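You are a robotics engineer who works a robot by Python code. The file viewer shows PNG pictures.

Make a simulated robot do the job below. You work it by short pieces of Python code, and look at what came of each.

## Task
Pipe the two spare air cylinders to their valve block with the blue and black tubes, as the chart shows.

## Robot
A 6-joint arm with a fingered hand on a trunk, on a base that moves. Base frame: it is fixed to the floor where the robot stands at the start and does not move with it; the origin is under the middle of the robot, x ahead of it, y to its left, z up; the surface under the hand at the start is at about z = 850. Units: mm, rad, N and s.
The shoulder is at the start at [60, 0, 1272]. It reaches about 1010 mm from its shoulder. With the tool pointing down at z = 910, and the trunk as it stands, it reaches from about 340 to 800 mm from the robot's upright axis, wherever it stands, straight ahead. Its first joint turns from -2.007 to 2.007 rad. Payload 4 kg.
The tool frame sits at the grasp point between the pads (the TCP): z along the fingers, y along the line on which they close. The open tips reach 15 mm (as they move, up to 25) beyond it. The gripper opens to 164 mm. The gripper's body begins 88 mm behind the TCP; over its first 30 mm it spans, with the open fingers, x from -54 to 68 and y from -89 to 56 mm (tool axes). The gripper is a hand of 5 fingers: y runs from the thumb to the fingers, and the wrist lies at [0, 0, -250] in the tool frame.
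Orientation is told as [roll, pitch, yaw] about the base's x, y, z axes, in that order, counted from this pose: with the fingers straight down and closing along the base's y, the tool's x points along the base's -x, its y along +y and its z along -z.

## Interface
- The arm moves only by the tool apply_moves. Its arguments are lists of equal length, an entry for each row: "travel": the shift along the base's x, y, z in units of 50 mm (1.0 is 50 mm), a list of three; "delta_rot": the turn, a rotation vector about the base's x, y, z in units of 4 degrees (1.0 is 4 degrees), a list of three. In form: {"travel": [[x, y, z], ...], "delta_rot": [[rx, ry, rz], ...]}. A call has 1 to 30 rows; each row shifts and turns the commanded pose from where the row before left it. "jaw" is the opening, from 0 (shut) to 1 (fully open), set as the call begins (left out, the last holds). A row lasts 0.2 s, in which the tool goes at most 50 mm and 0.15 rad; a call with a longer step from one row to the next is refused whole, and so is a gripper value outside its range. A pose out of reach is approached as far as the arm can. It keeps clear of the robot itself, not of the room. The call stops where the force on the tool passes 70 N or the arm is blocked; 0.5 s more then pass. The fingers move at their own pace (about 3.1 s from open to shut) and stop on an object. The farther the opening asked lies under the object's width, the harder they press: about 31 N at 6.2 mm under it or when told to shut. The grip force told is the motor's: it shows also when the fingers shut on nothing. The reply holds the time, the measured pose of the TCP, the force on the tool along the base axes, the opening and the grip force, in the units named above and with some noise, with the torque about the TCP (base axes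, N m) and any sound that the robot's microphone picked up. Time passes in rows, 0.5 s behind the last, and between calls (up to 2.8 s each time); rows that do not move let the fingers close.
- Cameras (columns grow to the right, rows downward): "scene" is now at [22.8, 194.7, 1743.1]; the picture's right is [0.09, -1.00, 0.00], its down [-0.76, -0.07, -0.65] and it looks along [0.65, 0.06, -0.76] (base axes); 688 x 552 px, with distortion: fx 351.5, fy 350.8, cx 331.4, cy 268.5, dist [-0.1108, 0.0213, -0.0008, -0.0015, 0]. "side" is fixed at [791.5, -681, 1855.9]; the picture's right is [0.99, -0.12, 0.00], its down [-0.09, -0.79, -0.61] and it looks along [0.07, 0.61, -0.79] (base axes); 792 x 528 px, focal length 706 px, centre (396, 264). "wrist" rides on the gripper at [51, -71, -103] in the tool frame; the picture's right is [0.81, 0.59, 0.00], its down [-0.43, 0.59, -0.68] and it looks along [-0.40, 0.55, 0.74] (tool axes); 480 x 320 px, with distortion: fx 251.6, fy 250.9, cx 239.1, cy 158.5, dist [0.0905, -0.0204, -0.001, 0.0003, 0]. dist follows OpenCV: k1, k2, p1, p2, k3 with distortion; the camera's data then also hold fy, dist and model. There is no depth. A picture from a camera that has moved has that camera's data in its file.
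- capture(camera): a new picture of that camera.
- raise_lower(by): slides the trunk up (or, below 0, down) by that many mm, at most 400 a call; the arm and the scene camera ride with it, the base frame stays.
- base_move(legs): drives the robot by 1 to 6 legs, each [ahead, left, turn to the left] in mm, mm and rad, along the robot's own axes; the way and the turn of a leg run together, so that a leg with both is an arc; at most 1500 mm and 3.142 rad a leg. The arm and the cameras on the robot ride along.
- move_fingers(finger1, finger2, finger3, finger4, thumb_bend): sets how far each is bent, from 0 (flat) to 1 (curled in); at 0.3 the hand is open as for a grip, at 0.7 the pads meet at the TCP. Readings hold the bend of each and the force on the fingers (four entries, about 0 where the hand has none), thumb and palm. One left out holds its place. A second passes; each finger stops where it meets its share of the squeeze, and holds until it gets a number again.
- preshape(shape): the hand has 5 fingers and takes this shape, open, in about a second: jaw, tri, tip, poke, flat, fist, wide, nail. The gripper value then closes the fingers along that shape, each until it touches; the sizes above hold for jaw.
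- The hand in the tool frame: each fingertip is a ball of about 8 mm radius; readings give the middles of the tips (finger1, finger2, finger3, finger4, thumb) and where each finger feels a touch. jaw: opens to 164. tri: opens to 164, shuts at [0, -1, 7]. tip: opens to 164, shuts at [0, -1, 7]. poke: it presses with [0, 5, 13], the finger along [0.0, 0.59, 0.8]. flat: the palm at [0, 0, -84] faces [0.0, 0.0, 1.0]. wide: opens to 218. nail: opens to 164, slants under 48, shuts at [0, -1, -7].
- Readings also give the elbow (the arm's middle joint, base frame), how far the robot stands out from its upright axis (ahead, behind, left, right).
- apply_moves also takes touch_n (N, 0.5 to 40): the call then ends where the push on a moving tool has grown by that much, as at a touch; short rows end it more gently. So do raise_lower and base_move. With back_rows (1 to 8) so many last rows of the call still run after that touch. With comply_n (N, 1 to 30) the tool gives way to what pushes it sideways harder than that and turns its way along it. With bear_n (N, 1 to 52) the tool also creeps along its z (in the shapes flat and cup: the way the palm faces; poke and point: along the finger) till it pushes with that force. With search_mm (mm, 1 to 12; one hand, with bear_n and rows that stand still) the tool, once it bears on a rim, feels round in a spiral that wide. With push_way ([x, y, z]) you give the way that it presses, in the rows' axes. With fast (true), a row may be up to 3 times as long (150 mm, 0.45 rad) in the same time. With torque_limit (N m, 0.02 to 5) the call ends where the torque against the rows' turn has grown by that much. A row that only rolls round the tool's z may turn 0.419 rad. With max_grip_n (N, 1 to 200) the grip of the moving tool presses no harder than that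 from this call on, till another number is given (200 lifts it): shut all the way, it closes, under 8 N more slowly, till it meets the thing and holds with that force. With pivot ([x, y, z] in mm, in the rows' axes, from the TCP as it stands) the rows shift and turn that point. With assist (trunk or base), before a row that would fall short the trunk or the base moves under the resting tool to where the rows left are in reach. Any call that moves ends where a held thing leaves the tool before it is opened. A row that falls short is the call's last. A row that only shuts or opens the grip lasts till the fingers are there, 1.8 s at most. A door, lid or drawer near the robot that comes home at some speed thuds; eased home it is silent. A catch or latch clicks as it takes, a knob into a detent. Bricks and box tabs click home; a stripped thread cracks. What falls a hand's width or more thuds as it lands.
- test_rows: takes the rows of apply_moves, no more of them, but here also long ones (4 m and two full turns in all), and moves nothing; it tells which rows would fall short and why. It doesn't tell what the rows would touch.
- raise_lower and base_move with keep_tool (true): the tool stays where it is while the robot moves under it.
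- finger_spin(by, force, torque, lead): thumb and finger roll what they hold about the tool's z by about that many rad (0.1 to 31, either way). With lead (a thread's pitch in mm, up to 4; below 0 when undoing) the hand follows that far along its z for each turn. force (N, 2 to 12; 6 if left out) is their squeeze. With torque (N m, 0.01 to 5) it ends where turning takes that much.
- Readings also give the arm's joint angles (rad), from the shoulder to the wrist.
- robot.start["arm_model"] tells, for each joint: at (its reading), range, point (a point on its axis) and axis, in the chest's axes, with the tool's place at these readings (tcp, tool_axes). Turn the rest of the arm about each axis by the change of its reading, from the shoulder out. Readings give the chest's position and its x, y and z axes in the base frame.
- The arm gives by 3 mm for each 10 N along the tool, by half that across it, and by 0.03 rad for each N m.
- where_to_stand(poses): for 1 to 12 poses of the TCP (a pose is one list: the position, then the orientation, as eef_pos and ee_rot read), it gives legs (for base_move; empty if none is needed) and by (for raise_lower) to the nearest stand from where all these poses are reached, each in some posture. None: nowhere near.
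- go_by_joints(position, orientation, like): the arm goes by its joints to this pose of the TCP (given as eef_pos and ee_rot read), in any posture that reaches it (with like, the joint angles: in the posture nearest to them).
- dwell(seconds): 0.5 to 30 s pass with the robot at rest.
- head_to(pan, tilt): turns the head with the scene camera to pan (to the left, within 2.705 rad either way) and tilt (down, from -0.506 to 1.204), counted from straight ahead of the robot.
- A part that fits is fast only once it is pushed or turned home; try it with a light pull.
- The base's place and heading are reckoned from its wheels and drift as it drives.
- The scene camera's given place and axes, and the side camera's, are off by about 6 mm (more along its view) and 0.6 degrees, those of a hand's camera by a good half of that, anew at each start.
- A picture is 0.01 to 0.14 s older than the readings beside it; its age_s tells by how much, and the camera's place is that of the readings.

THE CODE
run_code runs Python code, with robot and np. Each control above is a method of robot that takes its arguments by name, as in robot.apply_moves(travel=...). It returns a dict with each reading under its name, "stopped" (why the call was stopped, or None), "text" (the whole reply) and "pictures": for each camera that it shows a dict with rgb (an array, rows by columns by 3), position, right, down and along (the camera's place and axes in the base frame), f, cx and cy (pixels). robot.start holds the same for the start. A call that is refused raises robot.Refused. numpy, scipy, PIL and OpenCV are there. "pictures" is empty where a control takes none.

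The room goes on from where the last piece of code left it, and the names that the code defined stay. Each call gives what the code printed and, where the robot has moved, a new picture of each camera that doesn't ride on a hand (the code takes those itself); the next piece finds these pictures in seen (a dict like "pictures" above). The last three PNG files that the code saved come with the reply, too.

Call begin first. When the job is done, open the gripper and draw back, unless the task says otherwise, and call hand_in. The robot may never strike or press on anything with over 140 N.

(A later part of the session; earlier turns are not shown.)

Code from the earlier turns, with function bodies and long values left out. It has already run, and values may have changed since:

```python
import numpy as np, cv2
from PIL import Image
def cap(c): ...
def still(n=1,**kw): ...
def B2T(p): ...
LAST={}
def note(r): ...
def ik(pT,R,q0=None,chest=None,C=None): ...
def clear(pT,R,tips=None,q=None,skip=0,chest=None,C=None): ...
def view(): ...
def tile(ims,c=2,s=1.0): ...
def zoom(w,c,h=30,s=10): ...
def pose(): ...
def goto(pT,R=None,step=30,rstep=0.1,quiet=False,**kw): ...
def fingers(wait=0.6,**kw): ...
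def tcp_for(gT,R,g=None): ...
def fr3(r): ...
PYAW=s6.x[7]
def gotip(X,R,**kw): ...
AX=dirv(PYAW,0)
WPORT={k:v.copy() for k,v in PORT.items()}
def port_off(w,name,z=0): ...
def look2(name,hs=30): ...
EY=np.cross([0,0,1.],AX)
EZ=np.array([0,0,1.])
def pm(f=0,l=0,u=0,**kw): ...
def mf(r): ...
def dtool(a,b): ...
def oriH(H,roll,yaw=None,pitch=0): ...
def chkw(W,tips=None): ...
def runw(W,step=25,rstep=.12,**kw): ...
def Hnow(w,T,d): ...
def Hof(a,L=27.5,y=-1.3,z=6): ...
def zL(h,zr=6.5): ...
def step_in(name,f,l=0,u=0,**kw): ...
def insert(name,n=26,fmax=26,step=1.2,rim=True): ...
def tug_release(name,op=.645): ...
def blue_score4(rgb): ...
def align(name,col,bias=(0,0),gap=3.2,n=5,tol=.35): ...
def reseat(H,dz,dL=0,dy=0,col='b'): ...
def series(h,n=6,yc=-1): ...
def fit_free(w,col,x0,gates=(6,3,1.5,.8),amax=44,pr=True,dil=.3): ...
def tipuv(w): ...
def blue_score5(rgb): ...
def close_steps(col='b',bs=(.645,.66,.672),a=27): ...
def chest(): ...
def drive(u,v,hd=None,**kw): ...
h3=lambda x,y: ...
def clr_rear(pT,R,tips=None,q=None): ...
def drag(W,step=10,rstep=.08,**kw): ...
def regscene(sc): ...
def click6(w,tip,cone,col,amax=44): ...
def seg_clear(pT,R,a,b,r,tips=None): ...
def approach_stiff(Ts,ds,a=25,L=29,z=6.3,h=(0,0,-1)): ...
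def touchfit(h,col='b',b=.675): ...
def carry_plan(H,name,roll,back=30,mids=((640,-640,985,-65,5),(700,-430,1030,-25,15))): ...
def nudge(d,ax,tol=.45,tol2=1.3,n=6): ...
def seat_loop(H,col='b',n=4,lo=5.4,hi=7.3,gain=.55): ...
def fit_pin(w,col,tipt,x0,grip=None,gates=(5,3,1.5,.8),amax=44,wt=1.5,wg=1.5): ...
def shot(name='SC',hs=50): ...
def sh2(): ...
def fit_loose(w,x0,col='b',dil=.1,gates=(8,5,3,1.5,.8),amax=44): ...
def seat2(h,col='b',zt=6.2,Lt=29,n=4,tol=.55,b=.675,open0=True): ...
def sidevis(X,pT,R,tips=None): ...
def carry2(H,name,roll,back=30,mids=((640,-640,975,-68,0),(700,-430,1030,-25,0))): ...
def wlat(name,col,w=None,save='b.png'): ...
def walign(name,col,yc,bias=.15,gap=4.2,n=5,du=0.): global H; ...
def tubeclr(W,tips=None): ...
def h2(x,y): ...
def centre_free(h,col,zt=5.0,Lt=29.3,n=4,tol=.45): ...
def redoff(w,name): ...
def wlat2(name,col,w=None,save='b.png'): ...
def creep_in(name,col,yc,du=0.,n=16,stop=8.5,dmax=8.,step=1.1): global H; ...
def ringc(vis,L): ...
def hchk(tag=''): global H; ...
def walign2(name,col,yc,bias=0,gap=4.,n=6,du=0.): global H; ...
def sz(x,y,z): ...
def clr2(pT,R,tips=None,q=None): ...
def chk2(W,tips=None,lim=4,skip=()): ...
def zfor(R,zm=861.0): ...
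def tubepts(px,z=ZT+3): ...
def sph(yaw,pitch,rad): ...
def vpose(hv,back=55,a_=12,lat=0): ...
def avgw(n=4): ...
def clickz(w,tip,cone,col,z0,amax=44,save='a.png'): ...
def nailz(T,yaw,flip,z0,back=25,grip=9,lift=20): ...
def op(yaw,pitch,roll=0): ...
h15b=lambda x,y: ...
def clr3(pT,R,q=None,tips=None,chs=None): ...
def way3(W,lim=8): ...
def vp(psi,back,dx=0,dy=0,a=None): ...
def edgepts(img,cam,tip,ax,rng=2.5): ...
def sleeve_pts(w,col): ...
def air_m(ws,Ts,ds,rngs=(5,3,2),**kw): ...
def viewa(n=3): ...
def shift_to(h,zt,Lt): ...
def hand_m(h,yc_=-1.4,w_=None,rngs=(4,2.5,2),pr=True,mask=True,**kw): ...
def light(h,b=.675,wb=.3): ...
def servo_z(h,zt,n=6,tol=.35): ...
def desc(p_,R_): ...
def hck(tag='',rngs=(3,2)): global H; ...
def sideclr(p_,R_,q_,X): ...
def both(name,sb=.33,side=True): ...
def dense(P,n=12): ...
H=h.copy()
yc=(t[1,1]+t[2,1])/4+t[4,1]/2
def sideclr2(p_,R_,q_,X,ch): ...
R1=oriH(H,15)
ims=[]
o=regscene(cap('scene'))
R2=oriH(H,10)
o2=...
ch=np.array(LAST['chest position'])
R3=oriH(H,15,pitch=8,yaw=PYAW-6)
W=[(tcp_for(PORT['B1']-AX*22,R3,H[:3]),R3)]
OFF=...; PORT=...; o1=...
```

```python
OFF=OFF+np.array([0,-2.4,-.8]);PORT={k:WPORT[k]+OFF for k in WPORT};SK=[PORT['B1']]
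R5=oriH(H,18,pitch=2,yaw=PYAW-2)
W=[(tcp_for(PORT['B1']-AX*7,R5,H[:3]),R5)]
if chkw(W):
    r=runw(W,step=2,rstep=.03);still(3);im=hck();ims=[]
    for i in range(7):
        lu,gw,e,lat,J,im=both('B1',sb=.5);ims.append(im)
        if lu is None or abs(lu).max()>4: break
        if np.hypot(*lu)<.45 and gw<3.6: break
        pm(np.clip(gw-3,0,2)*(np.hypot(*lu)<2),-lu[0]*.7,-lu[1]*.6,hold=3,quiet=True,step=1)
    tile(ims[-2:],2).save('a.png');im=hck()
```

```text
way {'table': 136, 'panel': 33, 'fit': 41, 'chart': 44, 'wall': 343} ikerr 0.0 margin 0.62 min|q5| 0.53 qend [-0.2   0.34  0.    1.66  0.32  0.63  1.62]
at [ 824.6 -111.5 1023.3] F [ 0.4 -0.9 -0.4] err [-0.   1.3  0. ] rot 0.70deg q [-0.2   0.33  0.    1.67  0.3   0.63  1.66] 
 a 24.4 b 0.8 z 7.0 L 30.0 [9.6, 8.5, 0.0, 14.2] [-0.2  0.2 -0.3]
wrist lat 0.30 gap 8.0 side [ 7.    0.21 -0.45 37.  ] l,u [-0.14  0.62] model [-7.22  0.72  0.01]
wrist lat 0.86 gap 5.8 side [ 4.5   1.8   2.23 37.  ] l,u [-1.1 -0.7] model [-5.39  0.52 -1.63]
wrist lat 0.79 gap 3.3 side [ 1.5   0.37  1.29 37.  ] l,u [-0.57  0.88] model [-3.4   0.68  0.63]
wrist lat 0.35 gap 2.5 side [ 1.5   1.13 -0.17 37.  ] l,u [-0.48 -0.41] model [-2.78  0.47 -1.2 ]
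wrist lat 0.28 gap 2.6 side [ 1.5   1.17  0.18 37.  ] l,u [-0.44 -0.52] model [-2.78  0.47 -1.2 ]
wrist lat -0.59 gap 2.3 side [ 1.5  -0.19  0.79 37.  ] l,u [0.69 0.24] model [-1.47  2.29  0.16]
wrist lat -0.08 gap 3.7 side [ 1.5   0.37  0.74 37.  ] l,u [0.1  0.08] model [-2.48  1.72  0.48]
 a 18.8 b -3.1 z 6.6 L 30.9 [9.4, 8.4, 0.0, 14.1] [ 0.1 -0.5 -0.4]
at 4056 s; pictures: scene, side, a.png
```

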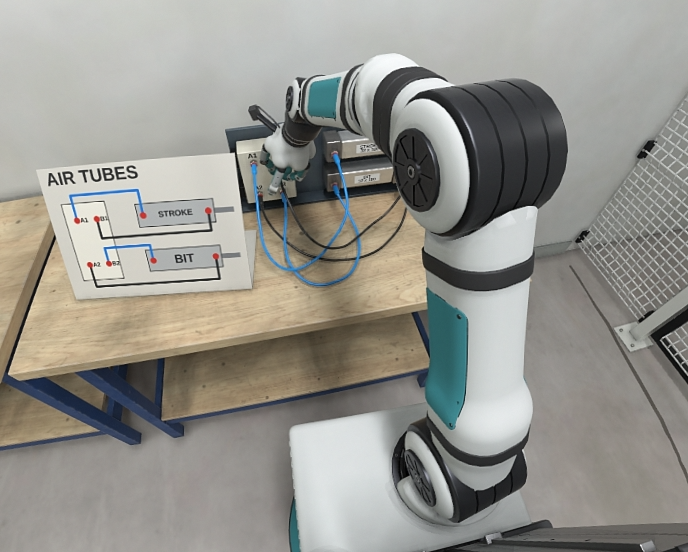

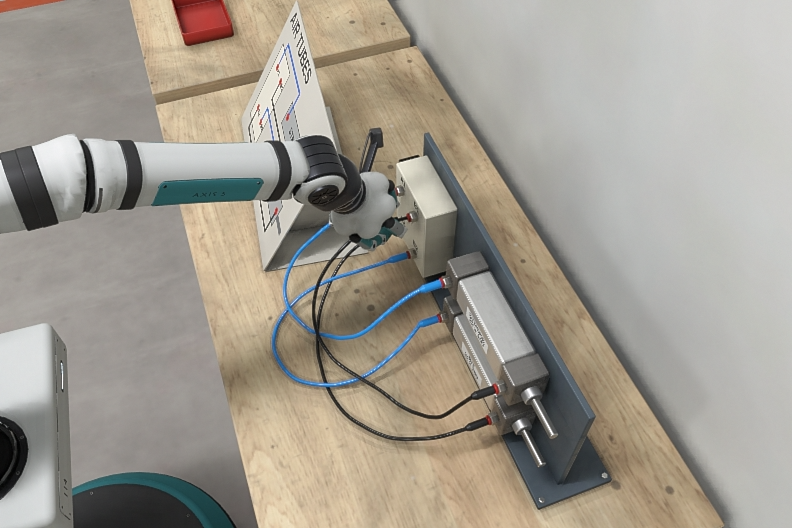

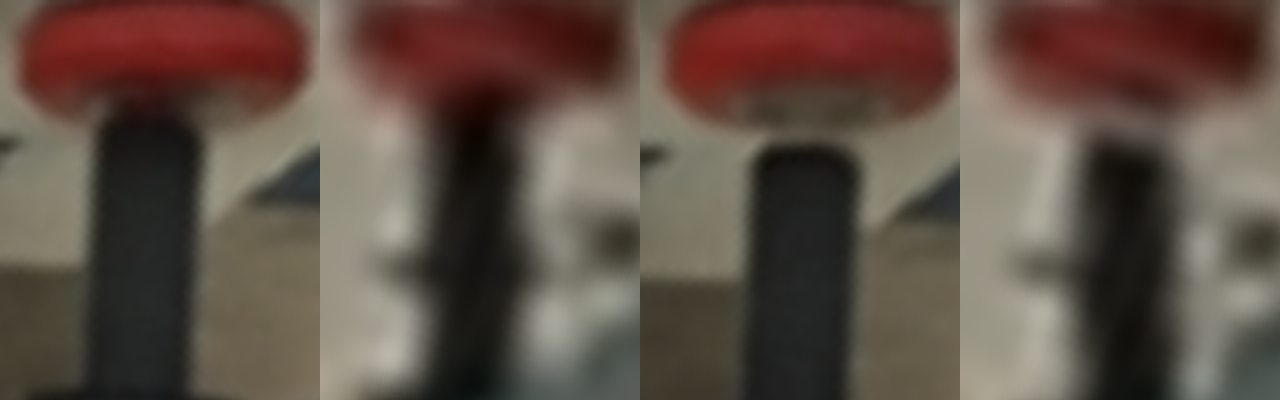

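```python
d_=dtool(24.4,.8);H=np.r_[np.array([0,yc,7.0])+d_*29.8,24.4,.8];print(zL(H))
H2,im=hand_m(H,yc,rngs=(1.5,),wb=1.);print(zL(H2));Image.fromarray(im).save('b.png')
if abs(H2[3]-24.4)<2: H=H2
ims=[];lu,gw,e,lat,J,im2=both('B1',sb=.5);l,u=lu
for i in range(16):
    f=1.1 if np.hypot(l,u)<.8 else .2
    r,im,d=step_in('B1',f,-l*.6,-u*.5);ims.append(im);F=mf(r)
    if r['stopped'] or F[0]<-7.5 or (F[0]<-3 and d<1) or d>7.5 or min(r['finger forces'][1:3])<3: break
    l=u=0
    if d<.8:
        lu,gw,e,lat,J,im2=both('B1',sb=.5)
        if lu is not None and abs(lu).max()<2.5: l,u=lu
        else: l,u=lat*J
k=np.unique(np.linspace(0,len(ims)-1,10).round().astype(int));tile([ims[j] for j in k],5).save('a.png');fr3(LAST)
```

```text
(np.float64(7.0), np.float64(30.006532081030496))
in hand: tip [27.9  0.1 18.4] a 22.6 b -0.5 axis at x=0 [0.  0.4 6.8] len 30.2 n 152 dil -0.08
(np.float64(6.838131348603749), np.float64(30.320319687633884))
wrist lat -0.01 gap 1.9 side [ 1.5  -0.    1.15 37.  ] l,u [0.18 0.57] model [-1.62  1.42  1.96]
f 1.1 depth -0.4 F [0.  0.3 0. ] ff [0.1, 9.5, 8.4, 0.0, 14.1]  
wrist lat -0.13 gap 0.6 side [ 1.5   0.04  1.04 37.  ] l,u [0.25 0.41] model [0.98 2.18 1.29]
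f 1.1 depth 1.1 F [-0.3  0.3 -0.5] ff [0.0, 9.6, 8.4, 0.1, 14.1]  
f 1.1 depth 2.0 F [-0.4  0.4 -0.9] ff [0.0, 9.3, 8.5, 0.0, 14.2]  
f 1.1 depth 2.7 F [-2.1  0.3 -0.3] ff [0.0, 9.6, 8.7, 0.0, 14.7]  
f 1.1 depth 3.0 F [-2.6  0.6 -0.4] ff [0.0, 9.7, 8.7, 0.0, 14.7]  
f 1.1 depth 3.6 F [-4.   0.3 -0.3] ff [0.0, 9.9, 9.0, 0.0, 15.1]  
f 1.1 depth 4.4 F [-5.4  0.1 -0.7] ff [0.0, 9.8, 9.0, 0.1, 15.1]  
f 1.1 depth 5.1 F [-7.3  0.9 -0.5] ff [0.0, 10.1, 9.1, 0.0, 15.5]  
f 1.1 depth 5.3 F [-8.1  0.7  0.3] ff [0.0, 10.1, 9.1, 0.0, 15.7]  
open 45.4 grip 17.0 tips [[6.5, 11.3, 6.2], [-6.6, 10.4, 5.1], [-0.1, -9.9, 6.6]] ff [0.0, 10.1, 9.1, 0.0, 15.7, 0.0] F [-8.8  0.2  0. ] ['touch: [-, [4.2, 5.9, 6.3], [-6.0, 5.8, 3.6], -, [0.2, -6.2, 6.5]]']
at 4065 s; pictures: scene, side, b.png, a.png
```

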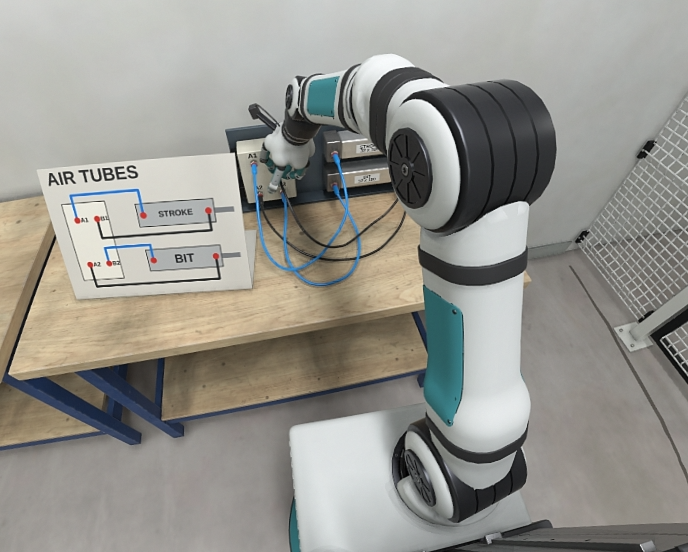

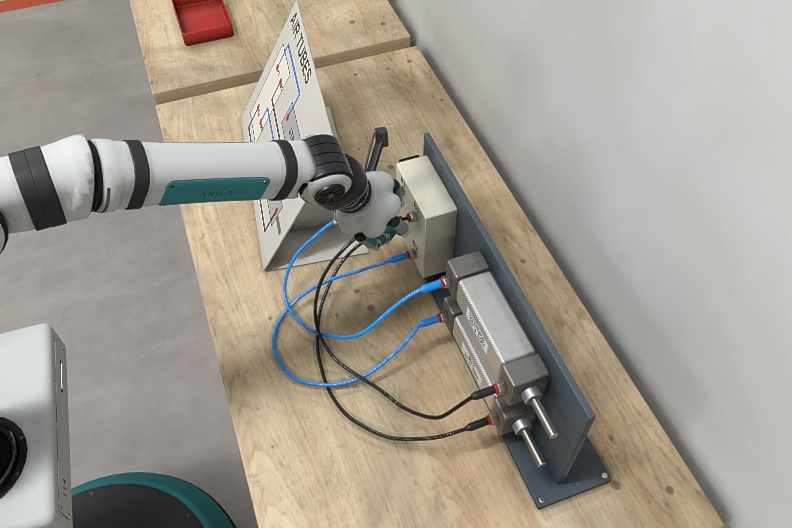

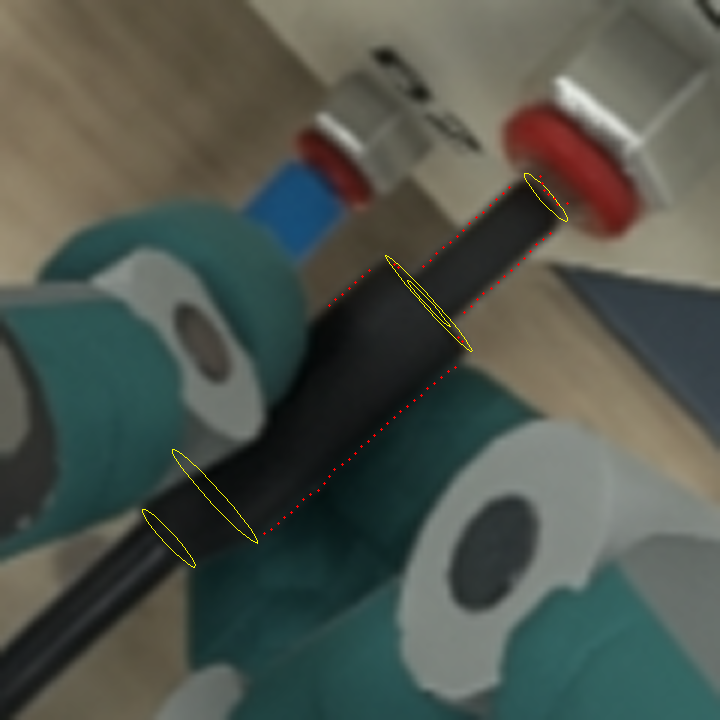

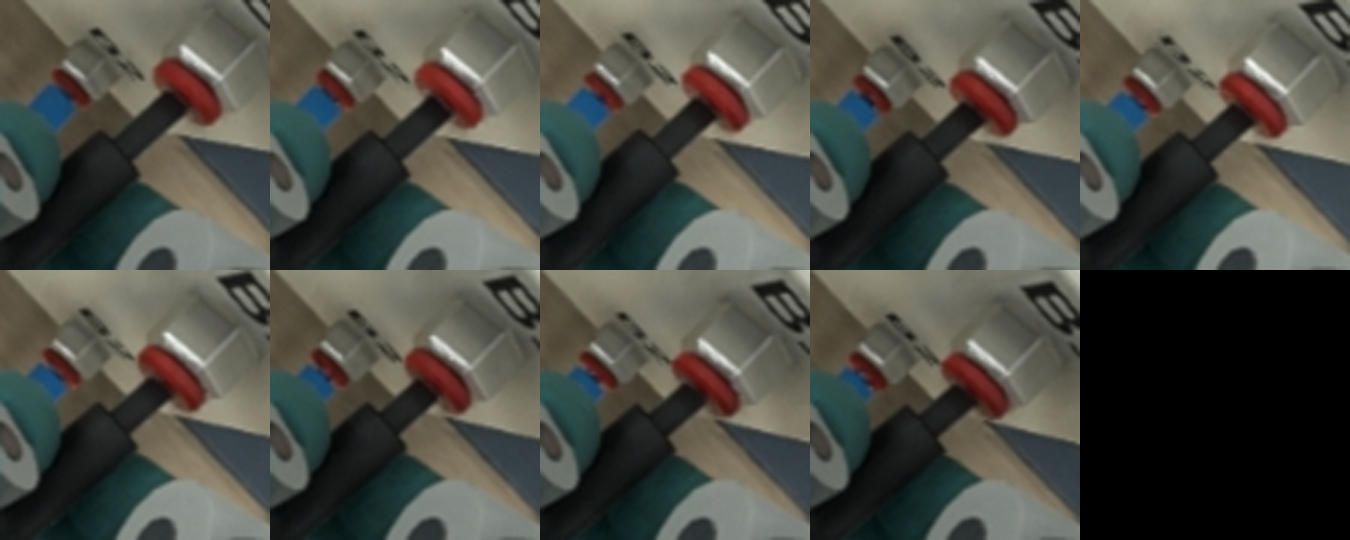

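```python
ok=insert('B1',n=14,rim=False,step=1.4,fmax=23);print(ok);fr3(LAST)
```

```text
f 1.4 depth 7.8 F [-6.4  0.6 -0.1] ff [0.1, 10.1, 8.9, 0.0, 15.4]  
      Fy -0.4 Fperp 0.3 touch z-tip z [0.1, -1.2, 0.1]
f 1.4 depth 8.1 F [-9.2 -0.9  0.6] ff [0.0, 11.0, 9.1, 0.0, 14.8]  
      Fy 0.9 Fperp -0.8 touch z-tip z [-0.1, -1.4, -1.4]
f 1.4 depth 8.4 F [-10.7  -0.4   0. ] ff [0.0, 10.5, 8.9, 0.0, 15.6]  
      Fy 0.6 Fperp -0.1 touch z-tip z [-0.7, -0.7, -0.3]
f 1.4 depth 9.7 F [-12.8   0.5   0.6] ff [0.1, 10.7, 9.1, 0.1, 16.3]  
      Fy -0.4 Fperp -0.4 touch z-tip z [1.2, -0.4, -0.5]
f 1.4 depth 9.8 F [-13.4   0.8   0.4] ff [0.0, 10.7, 9.2, 0.0, 16.4]  
      Fy -0.6 Fperp -0.2 touch z-tip z [1.8, -1.2, -0.8]
f 1.4 depth 11.0 F [-14.1   0.6   0.8] ff [0.1, 11.5, 9.4, 0.0, 16.3]  
      Fy -0.5 Fperp -0.6 touch z-tip z [-0.1, -1.3, -0.7]
f 1.4 depth 12.8 F [-15.8  -0.3  -0.2] ff [0.0, 12.4, 10.0, 0.0, 15.7]  
      Fy 0.6 Fperp 0.1 touch z-tip z [1.0, 0.1, -0.6]
f 1.4 depth 13.9 F [-14.5   0.8   0. ] ff [0.0, 12.3, 9.2, 0.0, 15.0]  
      Fy -0.5 Fperp 0.2 touch z-tip z [0.7, -0.9, -1.1]
f 1.4 depth 16.7 F [-11.9   0.3  -1. ] ff [0.0, 12.1, 7.4, 0.0, 13.1]  
      Fy 0.2 Fperp 1.0 touch z-tip z [0.4, -1.9, -2.7]
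f 1.4 depth 17.8 F [-12.2  -0.1  -3.2] ff [0.0, 12.6, 7.5, 0.0, 12.6]  
      Fy 1.3 Fperp 3.0 touch z-tip z [0.2, -2.4, -2.3]
f 1.4 depth 20.6 F [-9.1  2.5 -4.7] ff [0.0, 9.4, 0.1, 0.0, 10.9]  
      Fy -0.8 Fperp 5.2 touch z-tip z [-1.5, None, -3.9]
False
open 42.7 grip 10.7 tips [[1.9, 10.3, 4.1], [-9.2, 4.3, 4.5], [-0.1, -7.8, 5.7]] ff [0.0, 9.4, 0.1, 0.0, 10.9, 0.0] F [-9.1  2.8 -6.9] ['touch: [-, [1.7, 5.6, 2.6], -, -, [2.6, -5.0, 1.8]]']
at 4075 s; pictures: scene, side, a.png
```

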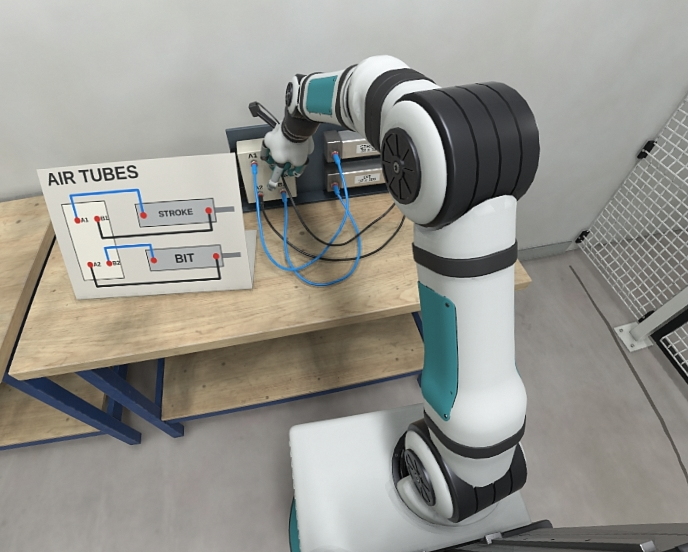

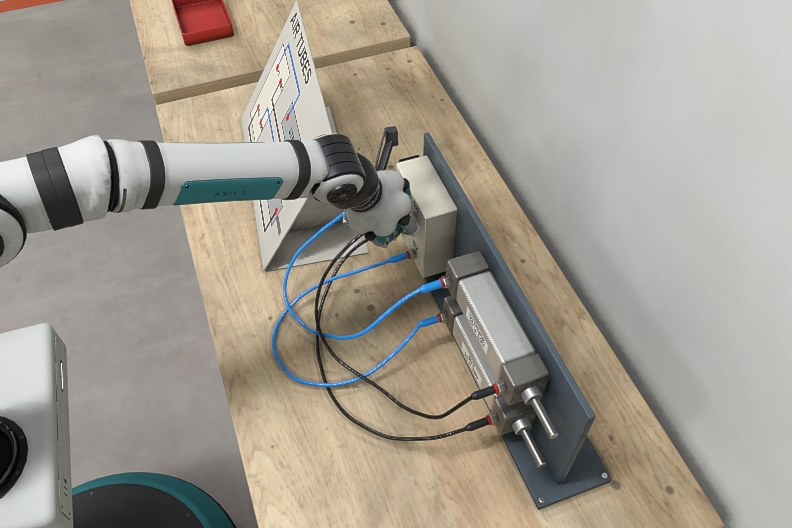

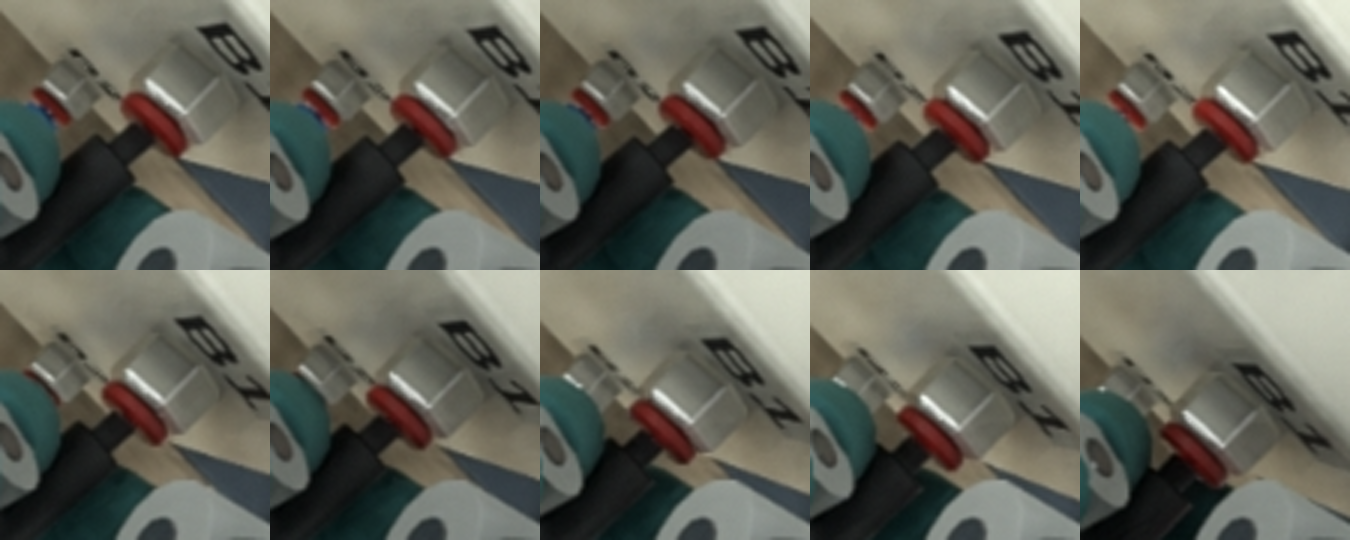

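```python
r=fingers(finger2=.65,finger3=.65,thumb_bend=.645,wait=2.5);fr3(r)
w=viewa();h0=Hnow(w,PORT['B1']+AX*9,AX);print(h0.round(1),zL(h0))
Image.fromarray(zoom(w,(255,135),70,5)).save('b.png')
h,im=hand_m(h0,-1.3,w,rngs=(6,3,2),wb=.3);print(zL(h));Image.fromarray(im).save('a.png')
```

```text
open 48.0 grip 0.0 tips [[11.4, 15.1, 5.5], [-10.2, 15.5, 6.2], [0.2, -20.4, 5.7]] ff [0.0, 0.3, 0.0, 0.0, 0.0, 0.0] F [-0.2  0.5 -0.9] []
[14.7  1.9 11.6 27.4 -0.8] (np.float64(4.028558722255349), np.float64(15.407036916809673))
in hand: tip [15.4 -1.5  8.7] a 30.5 b -0.7 axis at x=0 [ 0.  -1.3 -0.4] len 17.9 n 140 dil -0.14
(np.float64(-0.40424334825338804), np.float64(14.382459881758514))
at 4079 s; pictures: scene, side, b.png, a.png
```

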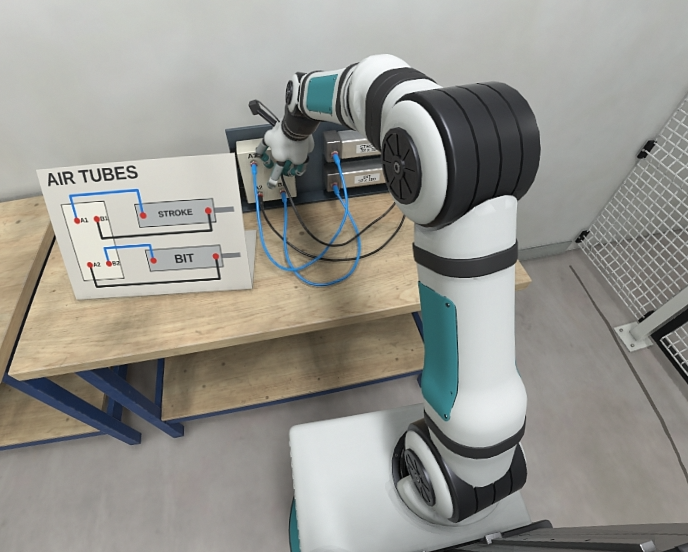

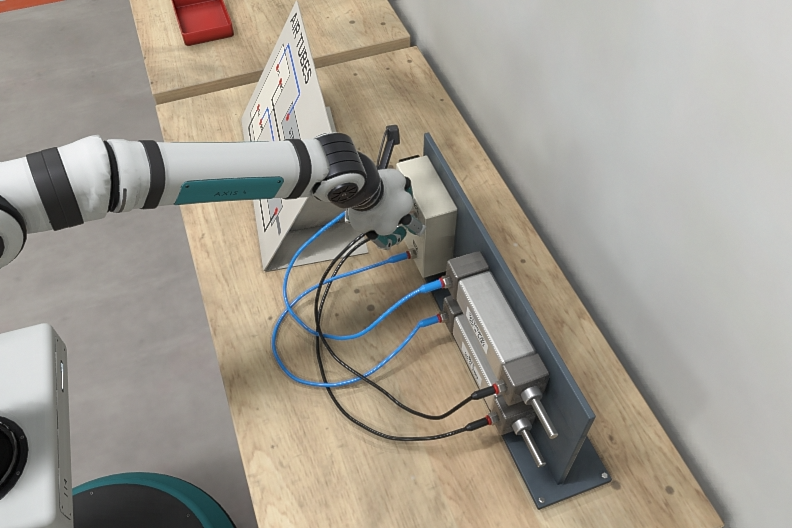

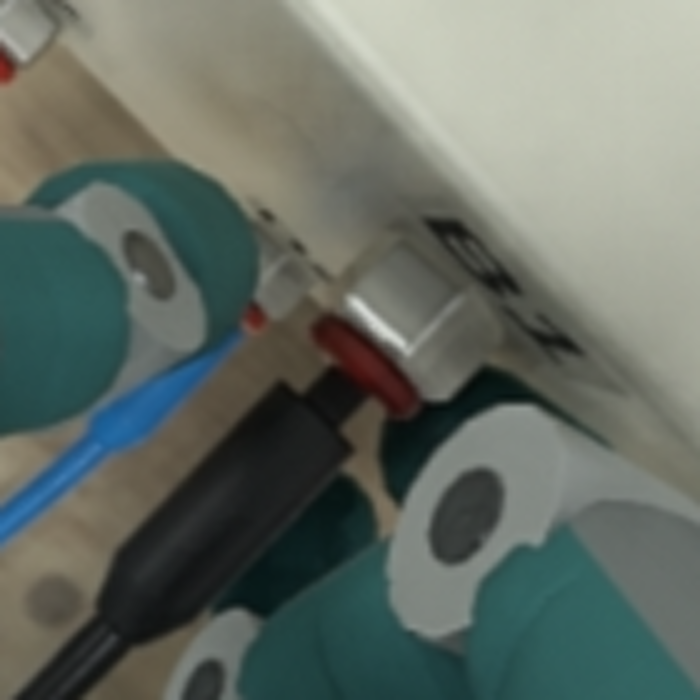

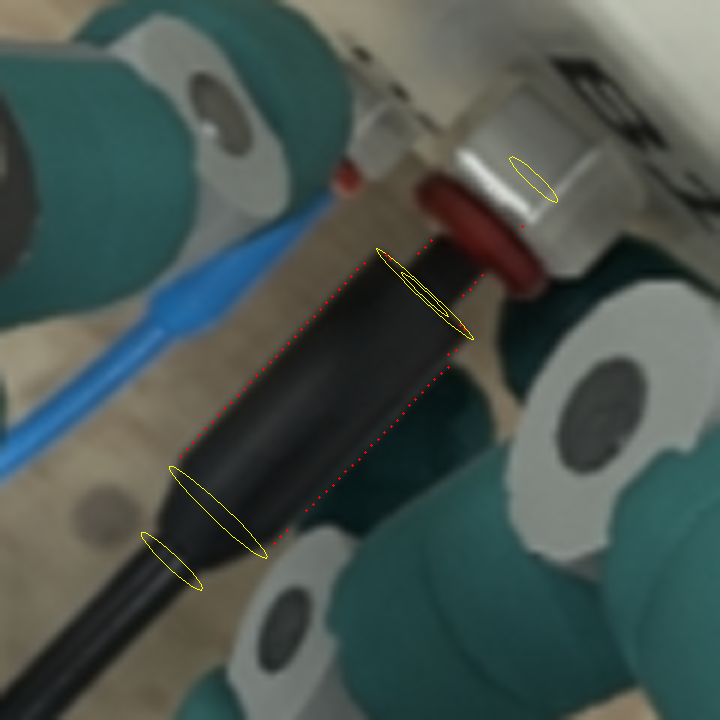

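```python
OFF=OFF+EY*1.7+EZ*.9;PORT={k:WPORT[k]+OFF for k in WPORT};SK=[PORT['B1']]
w=view();print(Hnow(w,PORT['B1']+AX*9,AX).round(1))
Hd=Hof(21,31,-1.2,6.5);Rd=oriH(Hd,18);pd=tcp_for(PORT['B1']+AX*9,Rd,Hd[:3]);print(pd,pose()[0],clear(pd,Rd),clear(pd+AX*12,Rd))
r=goto(pd,Rd,step=2,rstep=.02,touch_n=4);still(3);w=viewa();h1=Hnow(w,PORT['B1']+AX*9,AX);print(h1.round(1),zL(h1))
h,im=hand_m(h1,-1.3,w,rngs=(5,3,2),wb=.3);print(zL(h))
if abs(zL(h)[0]-6.5)>1.2: h=servo_z(h,6.5,n=4,tol=.7)
h,yc=light(h);print(mf(LAST))
```

```text
[14.8  0.  11.3 27.4 -0.8]
[ 840.34 -113.02 1024.56] [ 855.2  -110.11 1022.33] {'table': 147, 'panel': 12, 'fit': 27, 'chart': 48, 'wall': 322} {'table': 147, 'panel': 0, 'fit': 20, 'chart': 54, 'wall': 310}
at [ 840.3 -112.7 1025.8] F [-0.3  0.2 -0.1] err [-0.1  0.3  1.2] rot 0.15deg q [-0.18  0.43  0.    1.5   0.32  0.82  1.61] 
[28.5 -0.4 18.5 20.9  0.1] (np.float64(7.651734282325785), np.float64(30.90243066357423))
in hand: tip [26.9 -0.8 18. ] a 26.0 b 0.9 axis at x=0 [ 0.  -1.3  4.8] len 29.9 n 130 dil -0.16
(np.float64(4.847006525197235), np.float64(29.192400635747415))
  z 6.7 L 29.6 [ 839.8 -112.3 1027.1]
in hand: tip [26.7 -1.1 19.2] a 25.2 b 0.3 axis at x=0 [-0.  -1.3  6.6] len 29.6 n 98 dil -0.11
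   at .664: z 6.6 L 29.6
tips [[8.2, 12.4, 6.6], [-7.2, 11.6, 4.7], [-0.1, -14.3, 4.6]] [0.0, 1.4, 0.8] yc -1.2 [None, None, [-5.5, 5.3, 4.6], None, [-0.1, -7.7, 6.1]]
in hand: tip [27.1 -1.3 18.7] a 21.9 b -0.3 axis at x=0 [ 0.  -1.2  7.8] len 29.2 n 98 dil -0.04
z 7.8 L 29.7
[0.  0.1 0.4]
at 4092 s; pictures: scene, side, a.png
```

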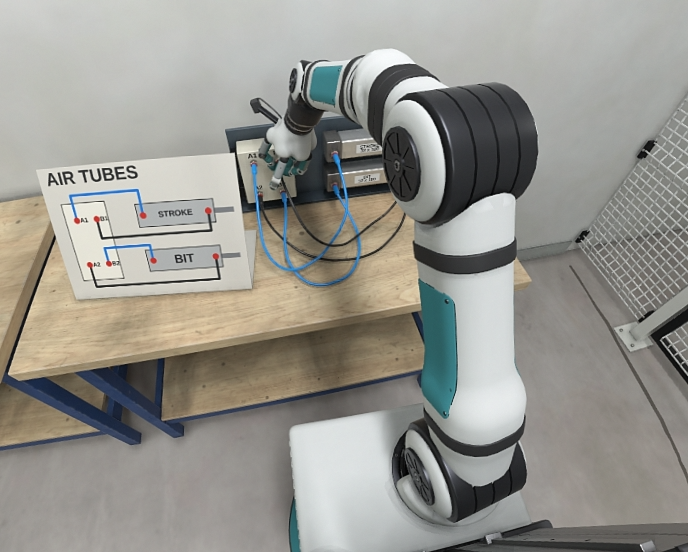

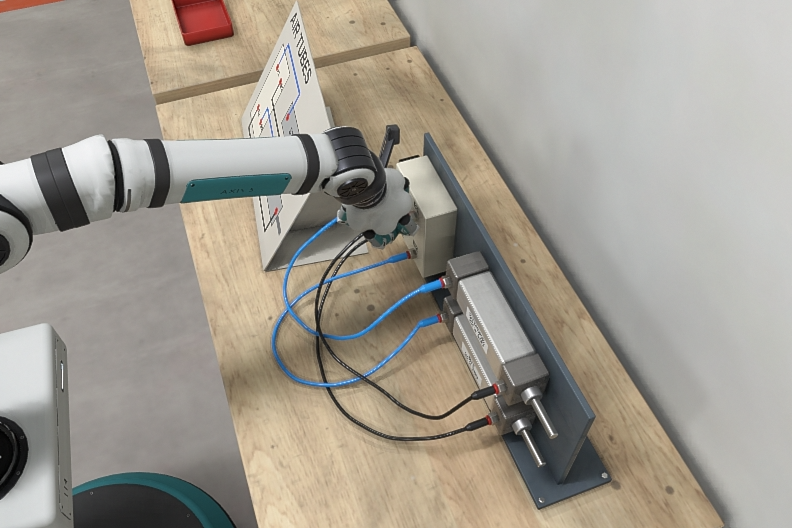

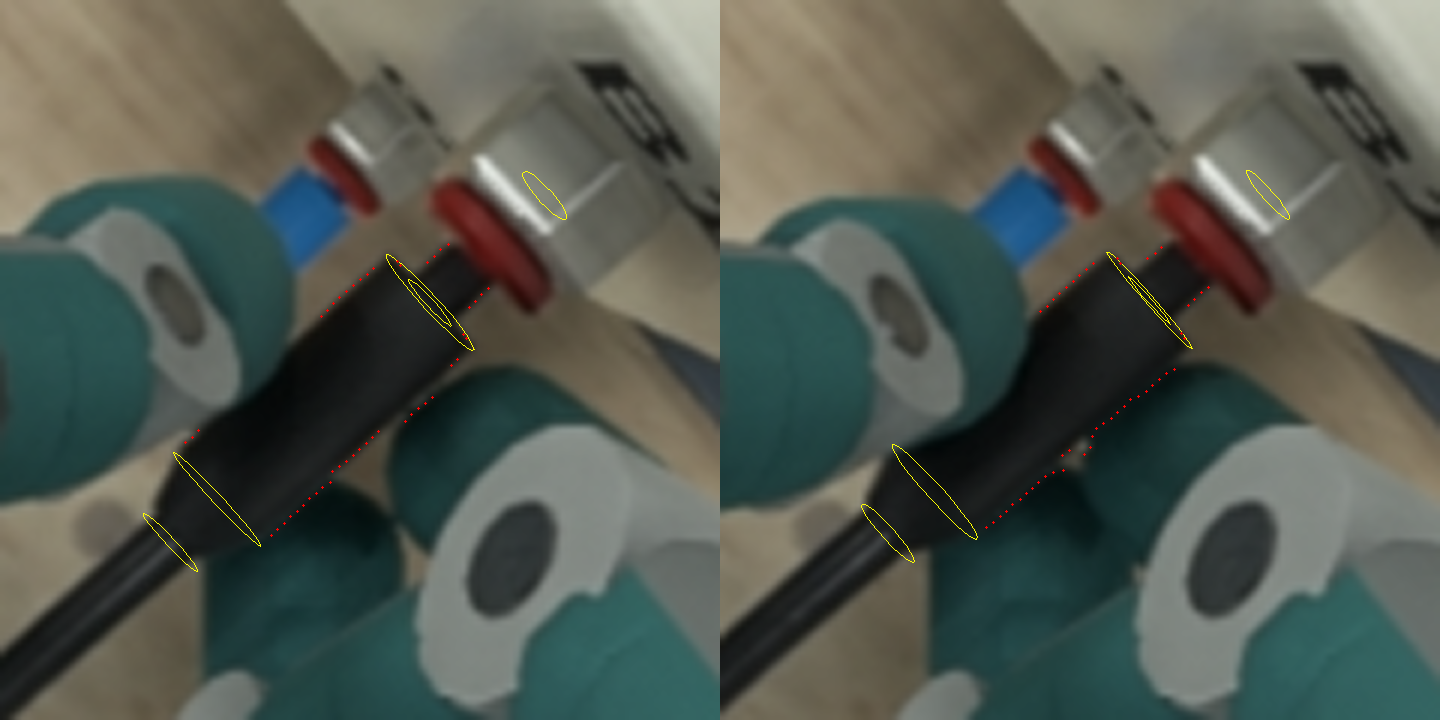

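```python
r=note(still(1,max_grip_n=28))
r=fingers(finger2=.78,finger3=.83,thumb_bend=.78,wait=2.0);fr3(r)
t=np.array(LAST['fingertips']);yc=(t[1,1]+t[2,1])/4+t[4,1]/2
H,im=hand_m(h,yc,rngs=(3,2),wb=.3);print(zL(H),mf(LAST));Image.fromarray(im).save('b.png')
if 4<zL(H)[0]<9.8 and min(LAST['finger forces'][1:3])>5:
    ok=insert('B1',n=13,rim=False,step=1.4,fmax=24);print(ok);fr3(LAST)
```

```text
open 43.5 grip 18.0 tips [[7.2, 11.5, 6.6], [-9.0, 11.9, 7.4], [0.4, -9.7, 5.5]] ff [0.0, 9.1, 8.6, 0.1, 18.3, 0.0] F [1.3 2.4 1.9] ['touch: [-, [5.1, 5.6, 8.0], [-7.1, 7.5, 6.6], -, [-0.1, -4.7, 6.5]]']
in hand: tip [25.4  1.1 21.8] a 25.7 b 0.2 axis at x=0 [0.  1.  9.6] len 28.2 n 100 dil -0.13
(np.float64(9.608717579846626), np.float64(29.501073928405006)) [0.3 1.5 1.1]
f 1.4 depth 7.9 F [-1.7  1.7  2.6] ff [0.2, 9.6, 8.7, 0.0, 19.3]  
      Fy -2.4 Fperp -2.0 touch z-tip z [1.8, -0.5, 1.8]
f 1.4 depth 8.6 F [-5.4 -0.   1.7] ff [0.1, 10.1, 8.7, 0.1, 18.1]  
      Fy -0.5 Fperp -1.6 touch z-tip z [2.0, -0.4, 1.3]
f 1.4 depth 9.1 F [-7.9 -0.   1.9] ff [0.0, 10.4, 8.7, 0.1, 18.1]  
      Fy -0.6 Fperp -1.8 touch z-tip z [1.9, -0.5, 2.1]
f 1.4 depth 9.9 F [-10.8   0.1   3. ] ff [0.0, 10.6, 8.7, 0.0, 19.7]  
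      Fy -1.0 Fperp -2.8 touch z-tip z [0.9, -0.1, 1.1]
f 1.4 depth 10.6 F [-13.5   0.7   3.3] ff [0.0, 10.8, 8.9, 0.0, 19.9]  
      Fy -1.7 Fperp -2.9 touch z-tip z [1.5, -0.9, 0.9]
f 1.4 depth 11.3 F [-14.2   1.5   2.7] ff [0.1, 10.0, 8.9, 0.0, 20.6]  
      Fy -2.3 Fperp -2.1 touch z-tip z [1.8, -1.0, 1.5]
f 1.4 depth 12.5 F [-15.6   1.2   2.6] ff [0.0, 10.5, 9.1, 0.0, 20.4]  
      Fy -2.0 Fperp -2.1 touch z-tip z [0.3, -1.2, 2.1]
f 1.4 depth 14.1 F [-16.9   0.6   3. ] ff [0.0, 10.9, 9.5, 0.0, 20.0]  
      Fy -1.5 Fperp -2.7 touch z-tip z [1.8, -1.6, 1.2]
f 1.4 depth 14.7 F [-16.9   1.6   2.8] ff [0.0, 10.6, 9.5, 0.0, 20.8]  
      Fy -2.4 Fperp -2.2 touch z-tip z [1.4, -1.8, 1.0]
f 1.4 depth 15.8 F [-18.2   2.4   4.6] ff [0.0, 10.7, 9.6, 0.0, 22.4]  
      Fy -3.7 Fperp -3.6 touch z-tip z [1.9, -1.8, 1.0]
f 1.4 depth 19.9 F [-14.8   1.2   4.3] ff [0.1, 11.6, 9.6, 0.1, 21.4]  ['heard: snap']
      Fy -2.5 Fperp -3.7 touch z-tip z [2.4, -1.6, 0.5]
True
open 42.4 grip 21.5 tips [[2.5, 10.8, 4.8], [-11.0, 12.6, 8.7], [-0.3, -8.9, 5.1]] ff [0.1, 11.6, 9.6, 0.1, 21.4, 0.1] F [-14.2   1.    4.9] ['touch: [-, [0.0, 8.8, 7.2], [-10.0, 8.3, 7.1], -, [0.1, -3.2, 5.6]]']
at 4106 s; pictures: scene, side, b.png, a.png
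```

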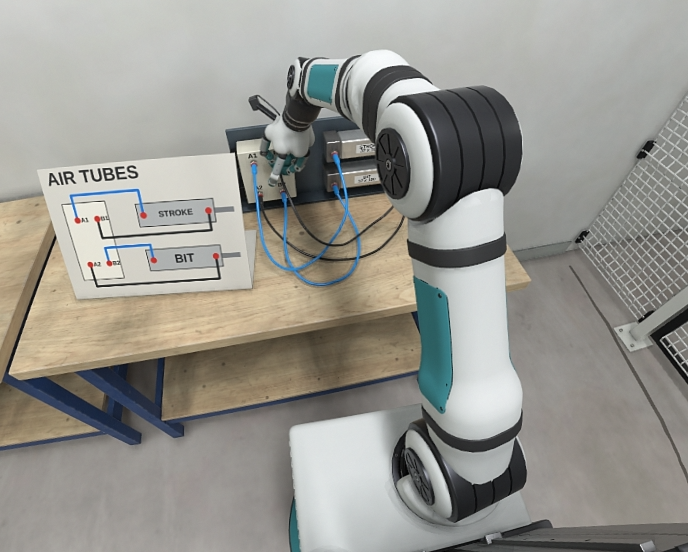

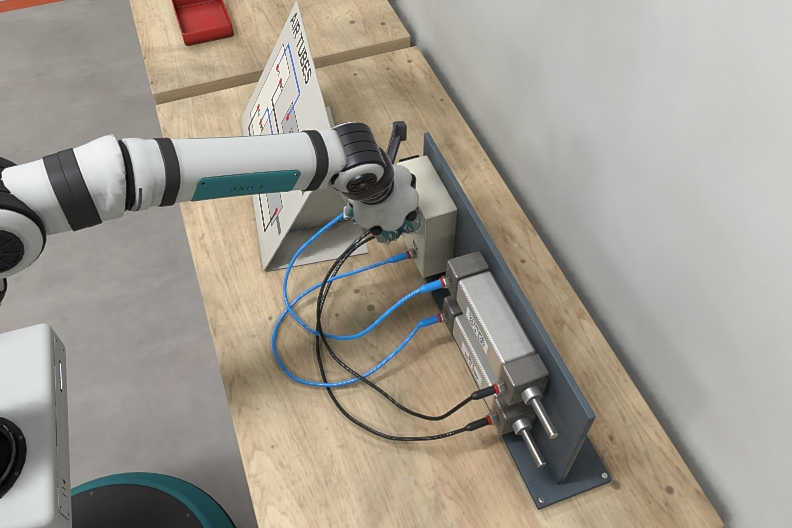

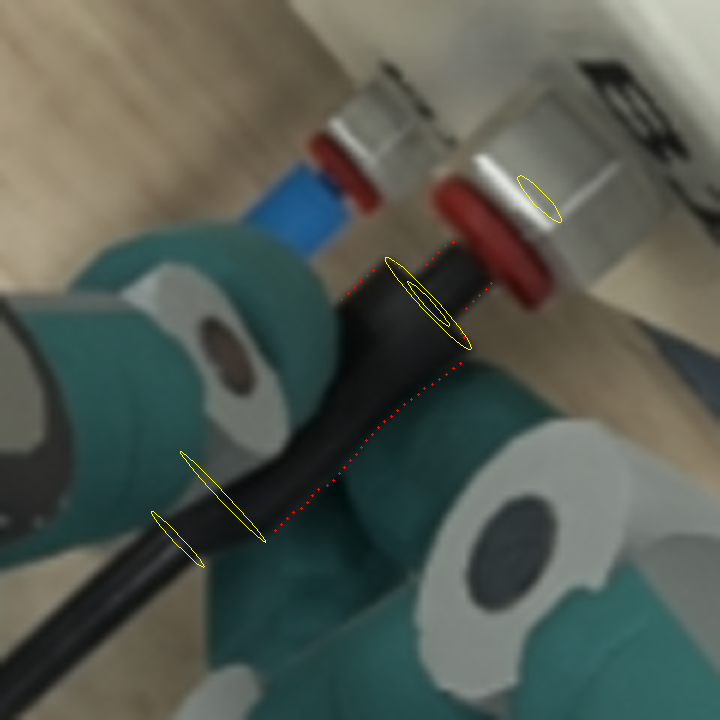

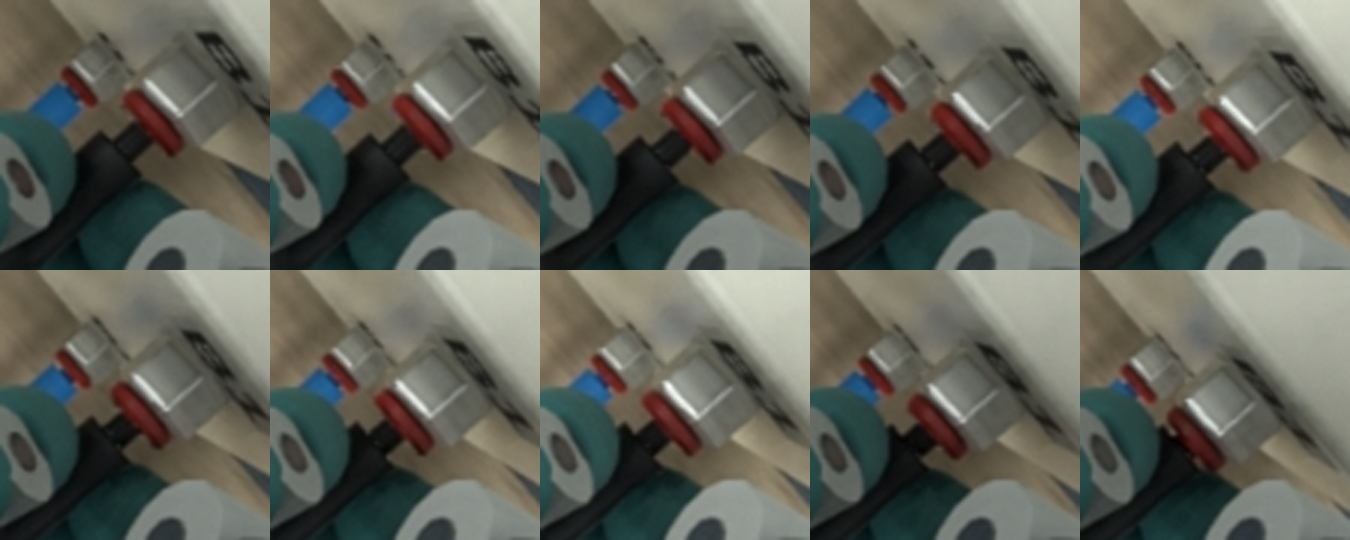

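```python
held=tug_release('B1',op=.65);print('held',held)
note(robot.dwell(seconds=1));fr3(LAST)
p,R=pose();Z=B2T(R[:,2])
if chkw([(p-Z*107,R)]) or True:
    r=goto(p-Z*32,R,step=4,touch_n=4)
    if not r['stopped']: r=goto(p-Z*90,R,step=12,touch_n=6)
w=view();Image.fromarray(cv2.resize(w['rgb'],None,fx=2,fy=2)).save('b.png')
```

```text
f -3.0 depth 18.9 F [-9.4  1.6  3.4] ff [0.0, 11.5, 9.3, 0.1, 20.5]  
f -1.3 depth 19.8 F [-6.8  1.8  4. ] ff [0.0, 11.9, 9.0, 0.0, 20.7]  
f -1.3 depth 19.6 F [-4.   1.2  2.5] ff [0.0, 11.7, 8.7, 0.1, 19.7]  
f -1.3 depth 17.6 F [-1.1  1.   4. ] ff [0.0, 12.0, 8.7, 0.1, 19.8]  
f -1.3 depth 17.2 F [ 1.9 -0.2  2.4] ff [0.0, 11.7, 8.9, 0.0, 18.8]  
f -1.3 depth 16.5 F [5.3 1.7 2.9] ff [0.1, 11.4, 8.9, 0.0, 19.2]  
open 48.1 grip 0.0 tips [[11.1, 15.2, 5.6], [-11.4, 13.8, 6.7], [0.3, -20.0, 7.4]] ff [0.0, 0.0, 0.0, 0.0, 0.0, 0.0] F [-0.1  0.3 -0.1] []
held True
open 48.1 grip 0.1 tips [[11.1, 15.2, 5.6], [-11.4, 13.8, 6.7], [0.3, -20.0, 7.4]] ff [0.0, 0.0, 0.0, 0.0, 0.0, 0.1] F [-0.1  0.8 -0.2] []
way {'table': 171, 'panel': 16, 'fit': 42, 'chart': 47, 'wall': 324} ikerr 0.0 margin 0.41 min|q5| 0.86 qend [-0.13  0.29  0.    1.46  0.3   1.    1.63]
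at [ 837.6 -121.6 1055.7] F [-0.3  0.4  0. ] err [-0.1 -1.5  2.3] rot 0.09deg q [-0.16  0.4   0.    1.47  0.31  0.88  1.62] 
at [ 817.9 -137.4 1103.5] F [ 0.   0.2 -1. ] err [ 0.3  0.2 -1.4] rot 0.14deg q [-0.14  0.31  0.    1.47  0.3   0.96  1.62]
at 4120 s; pictures: scene, side, a.png, b.png
```

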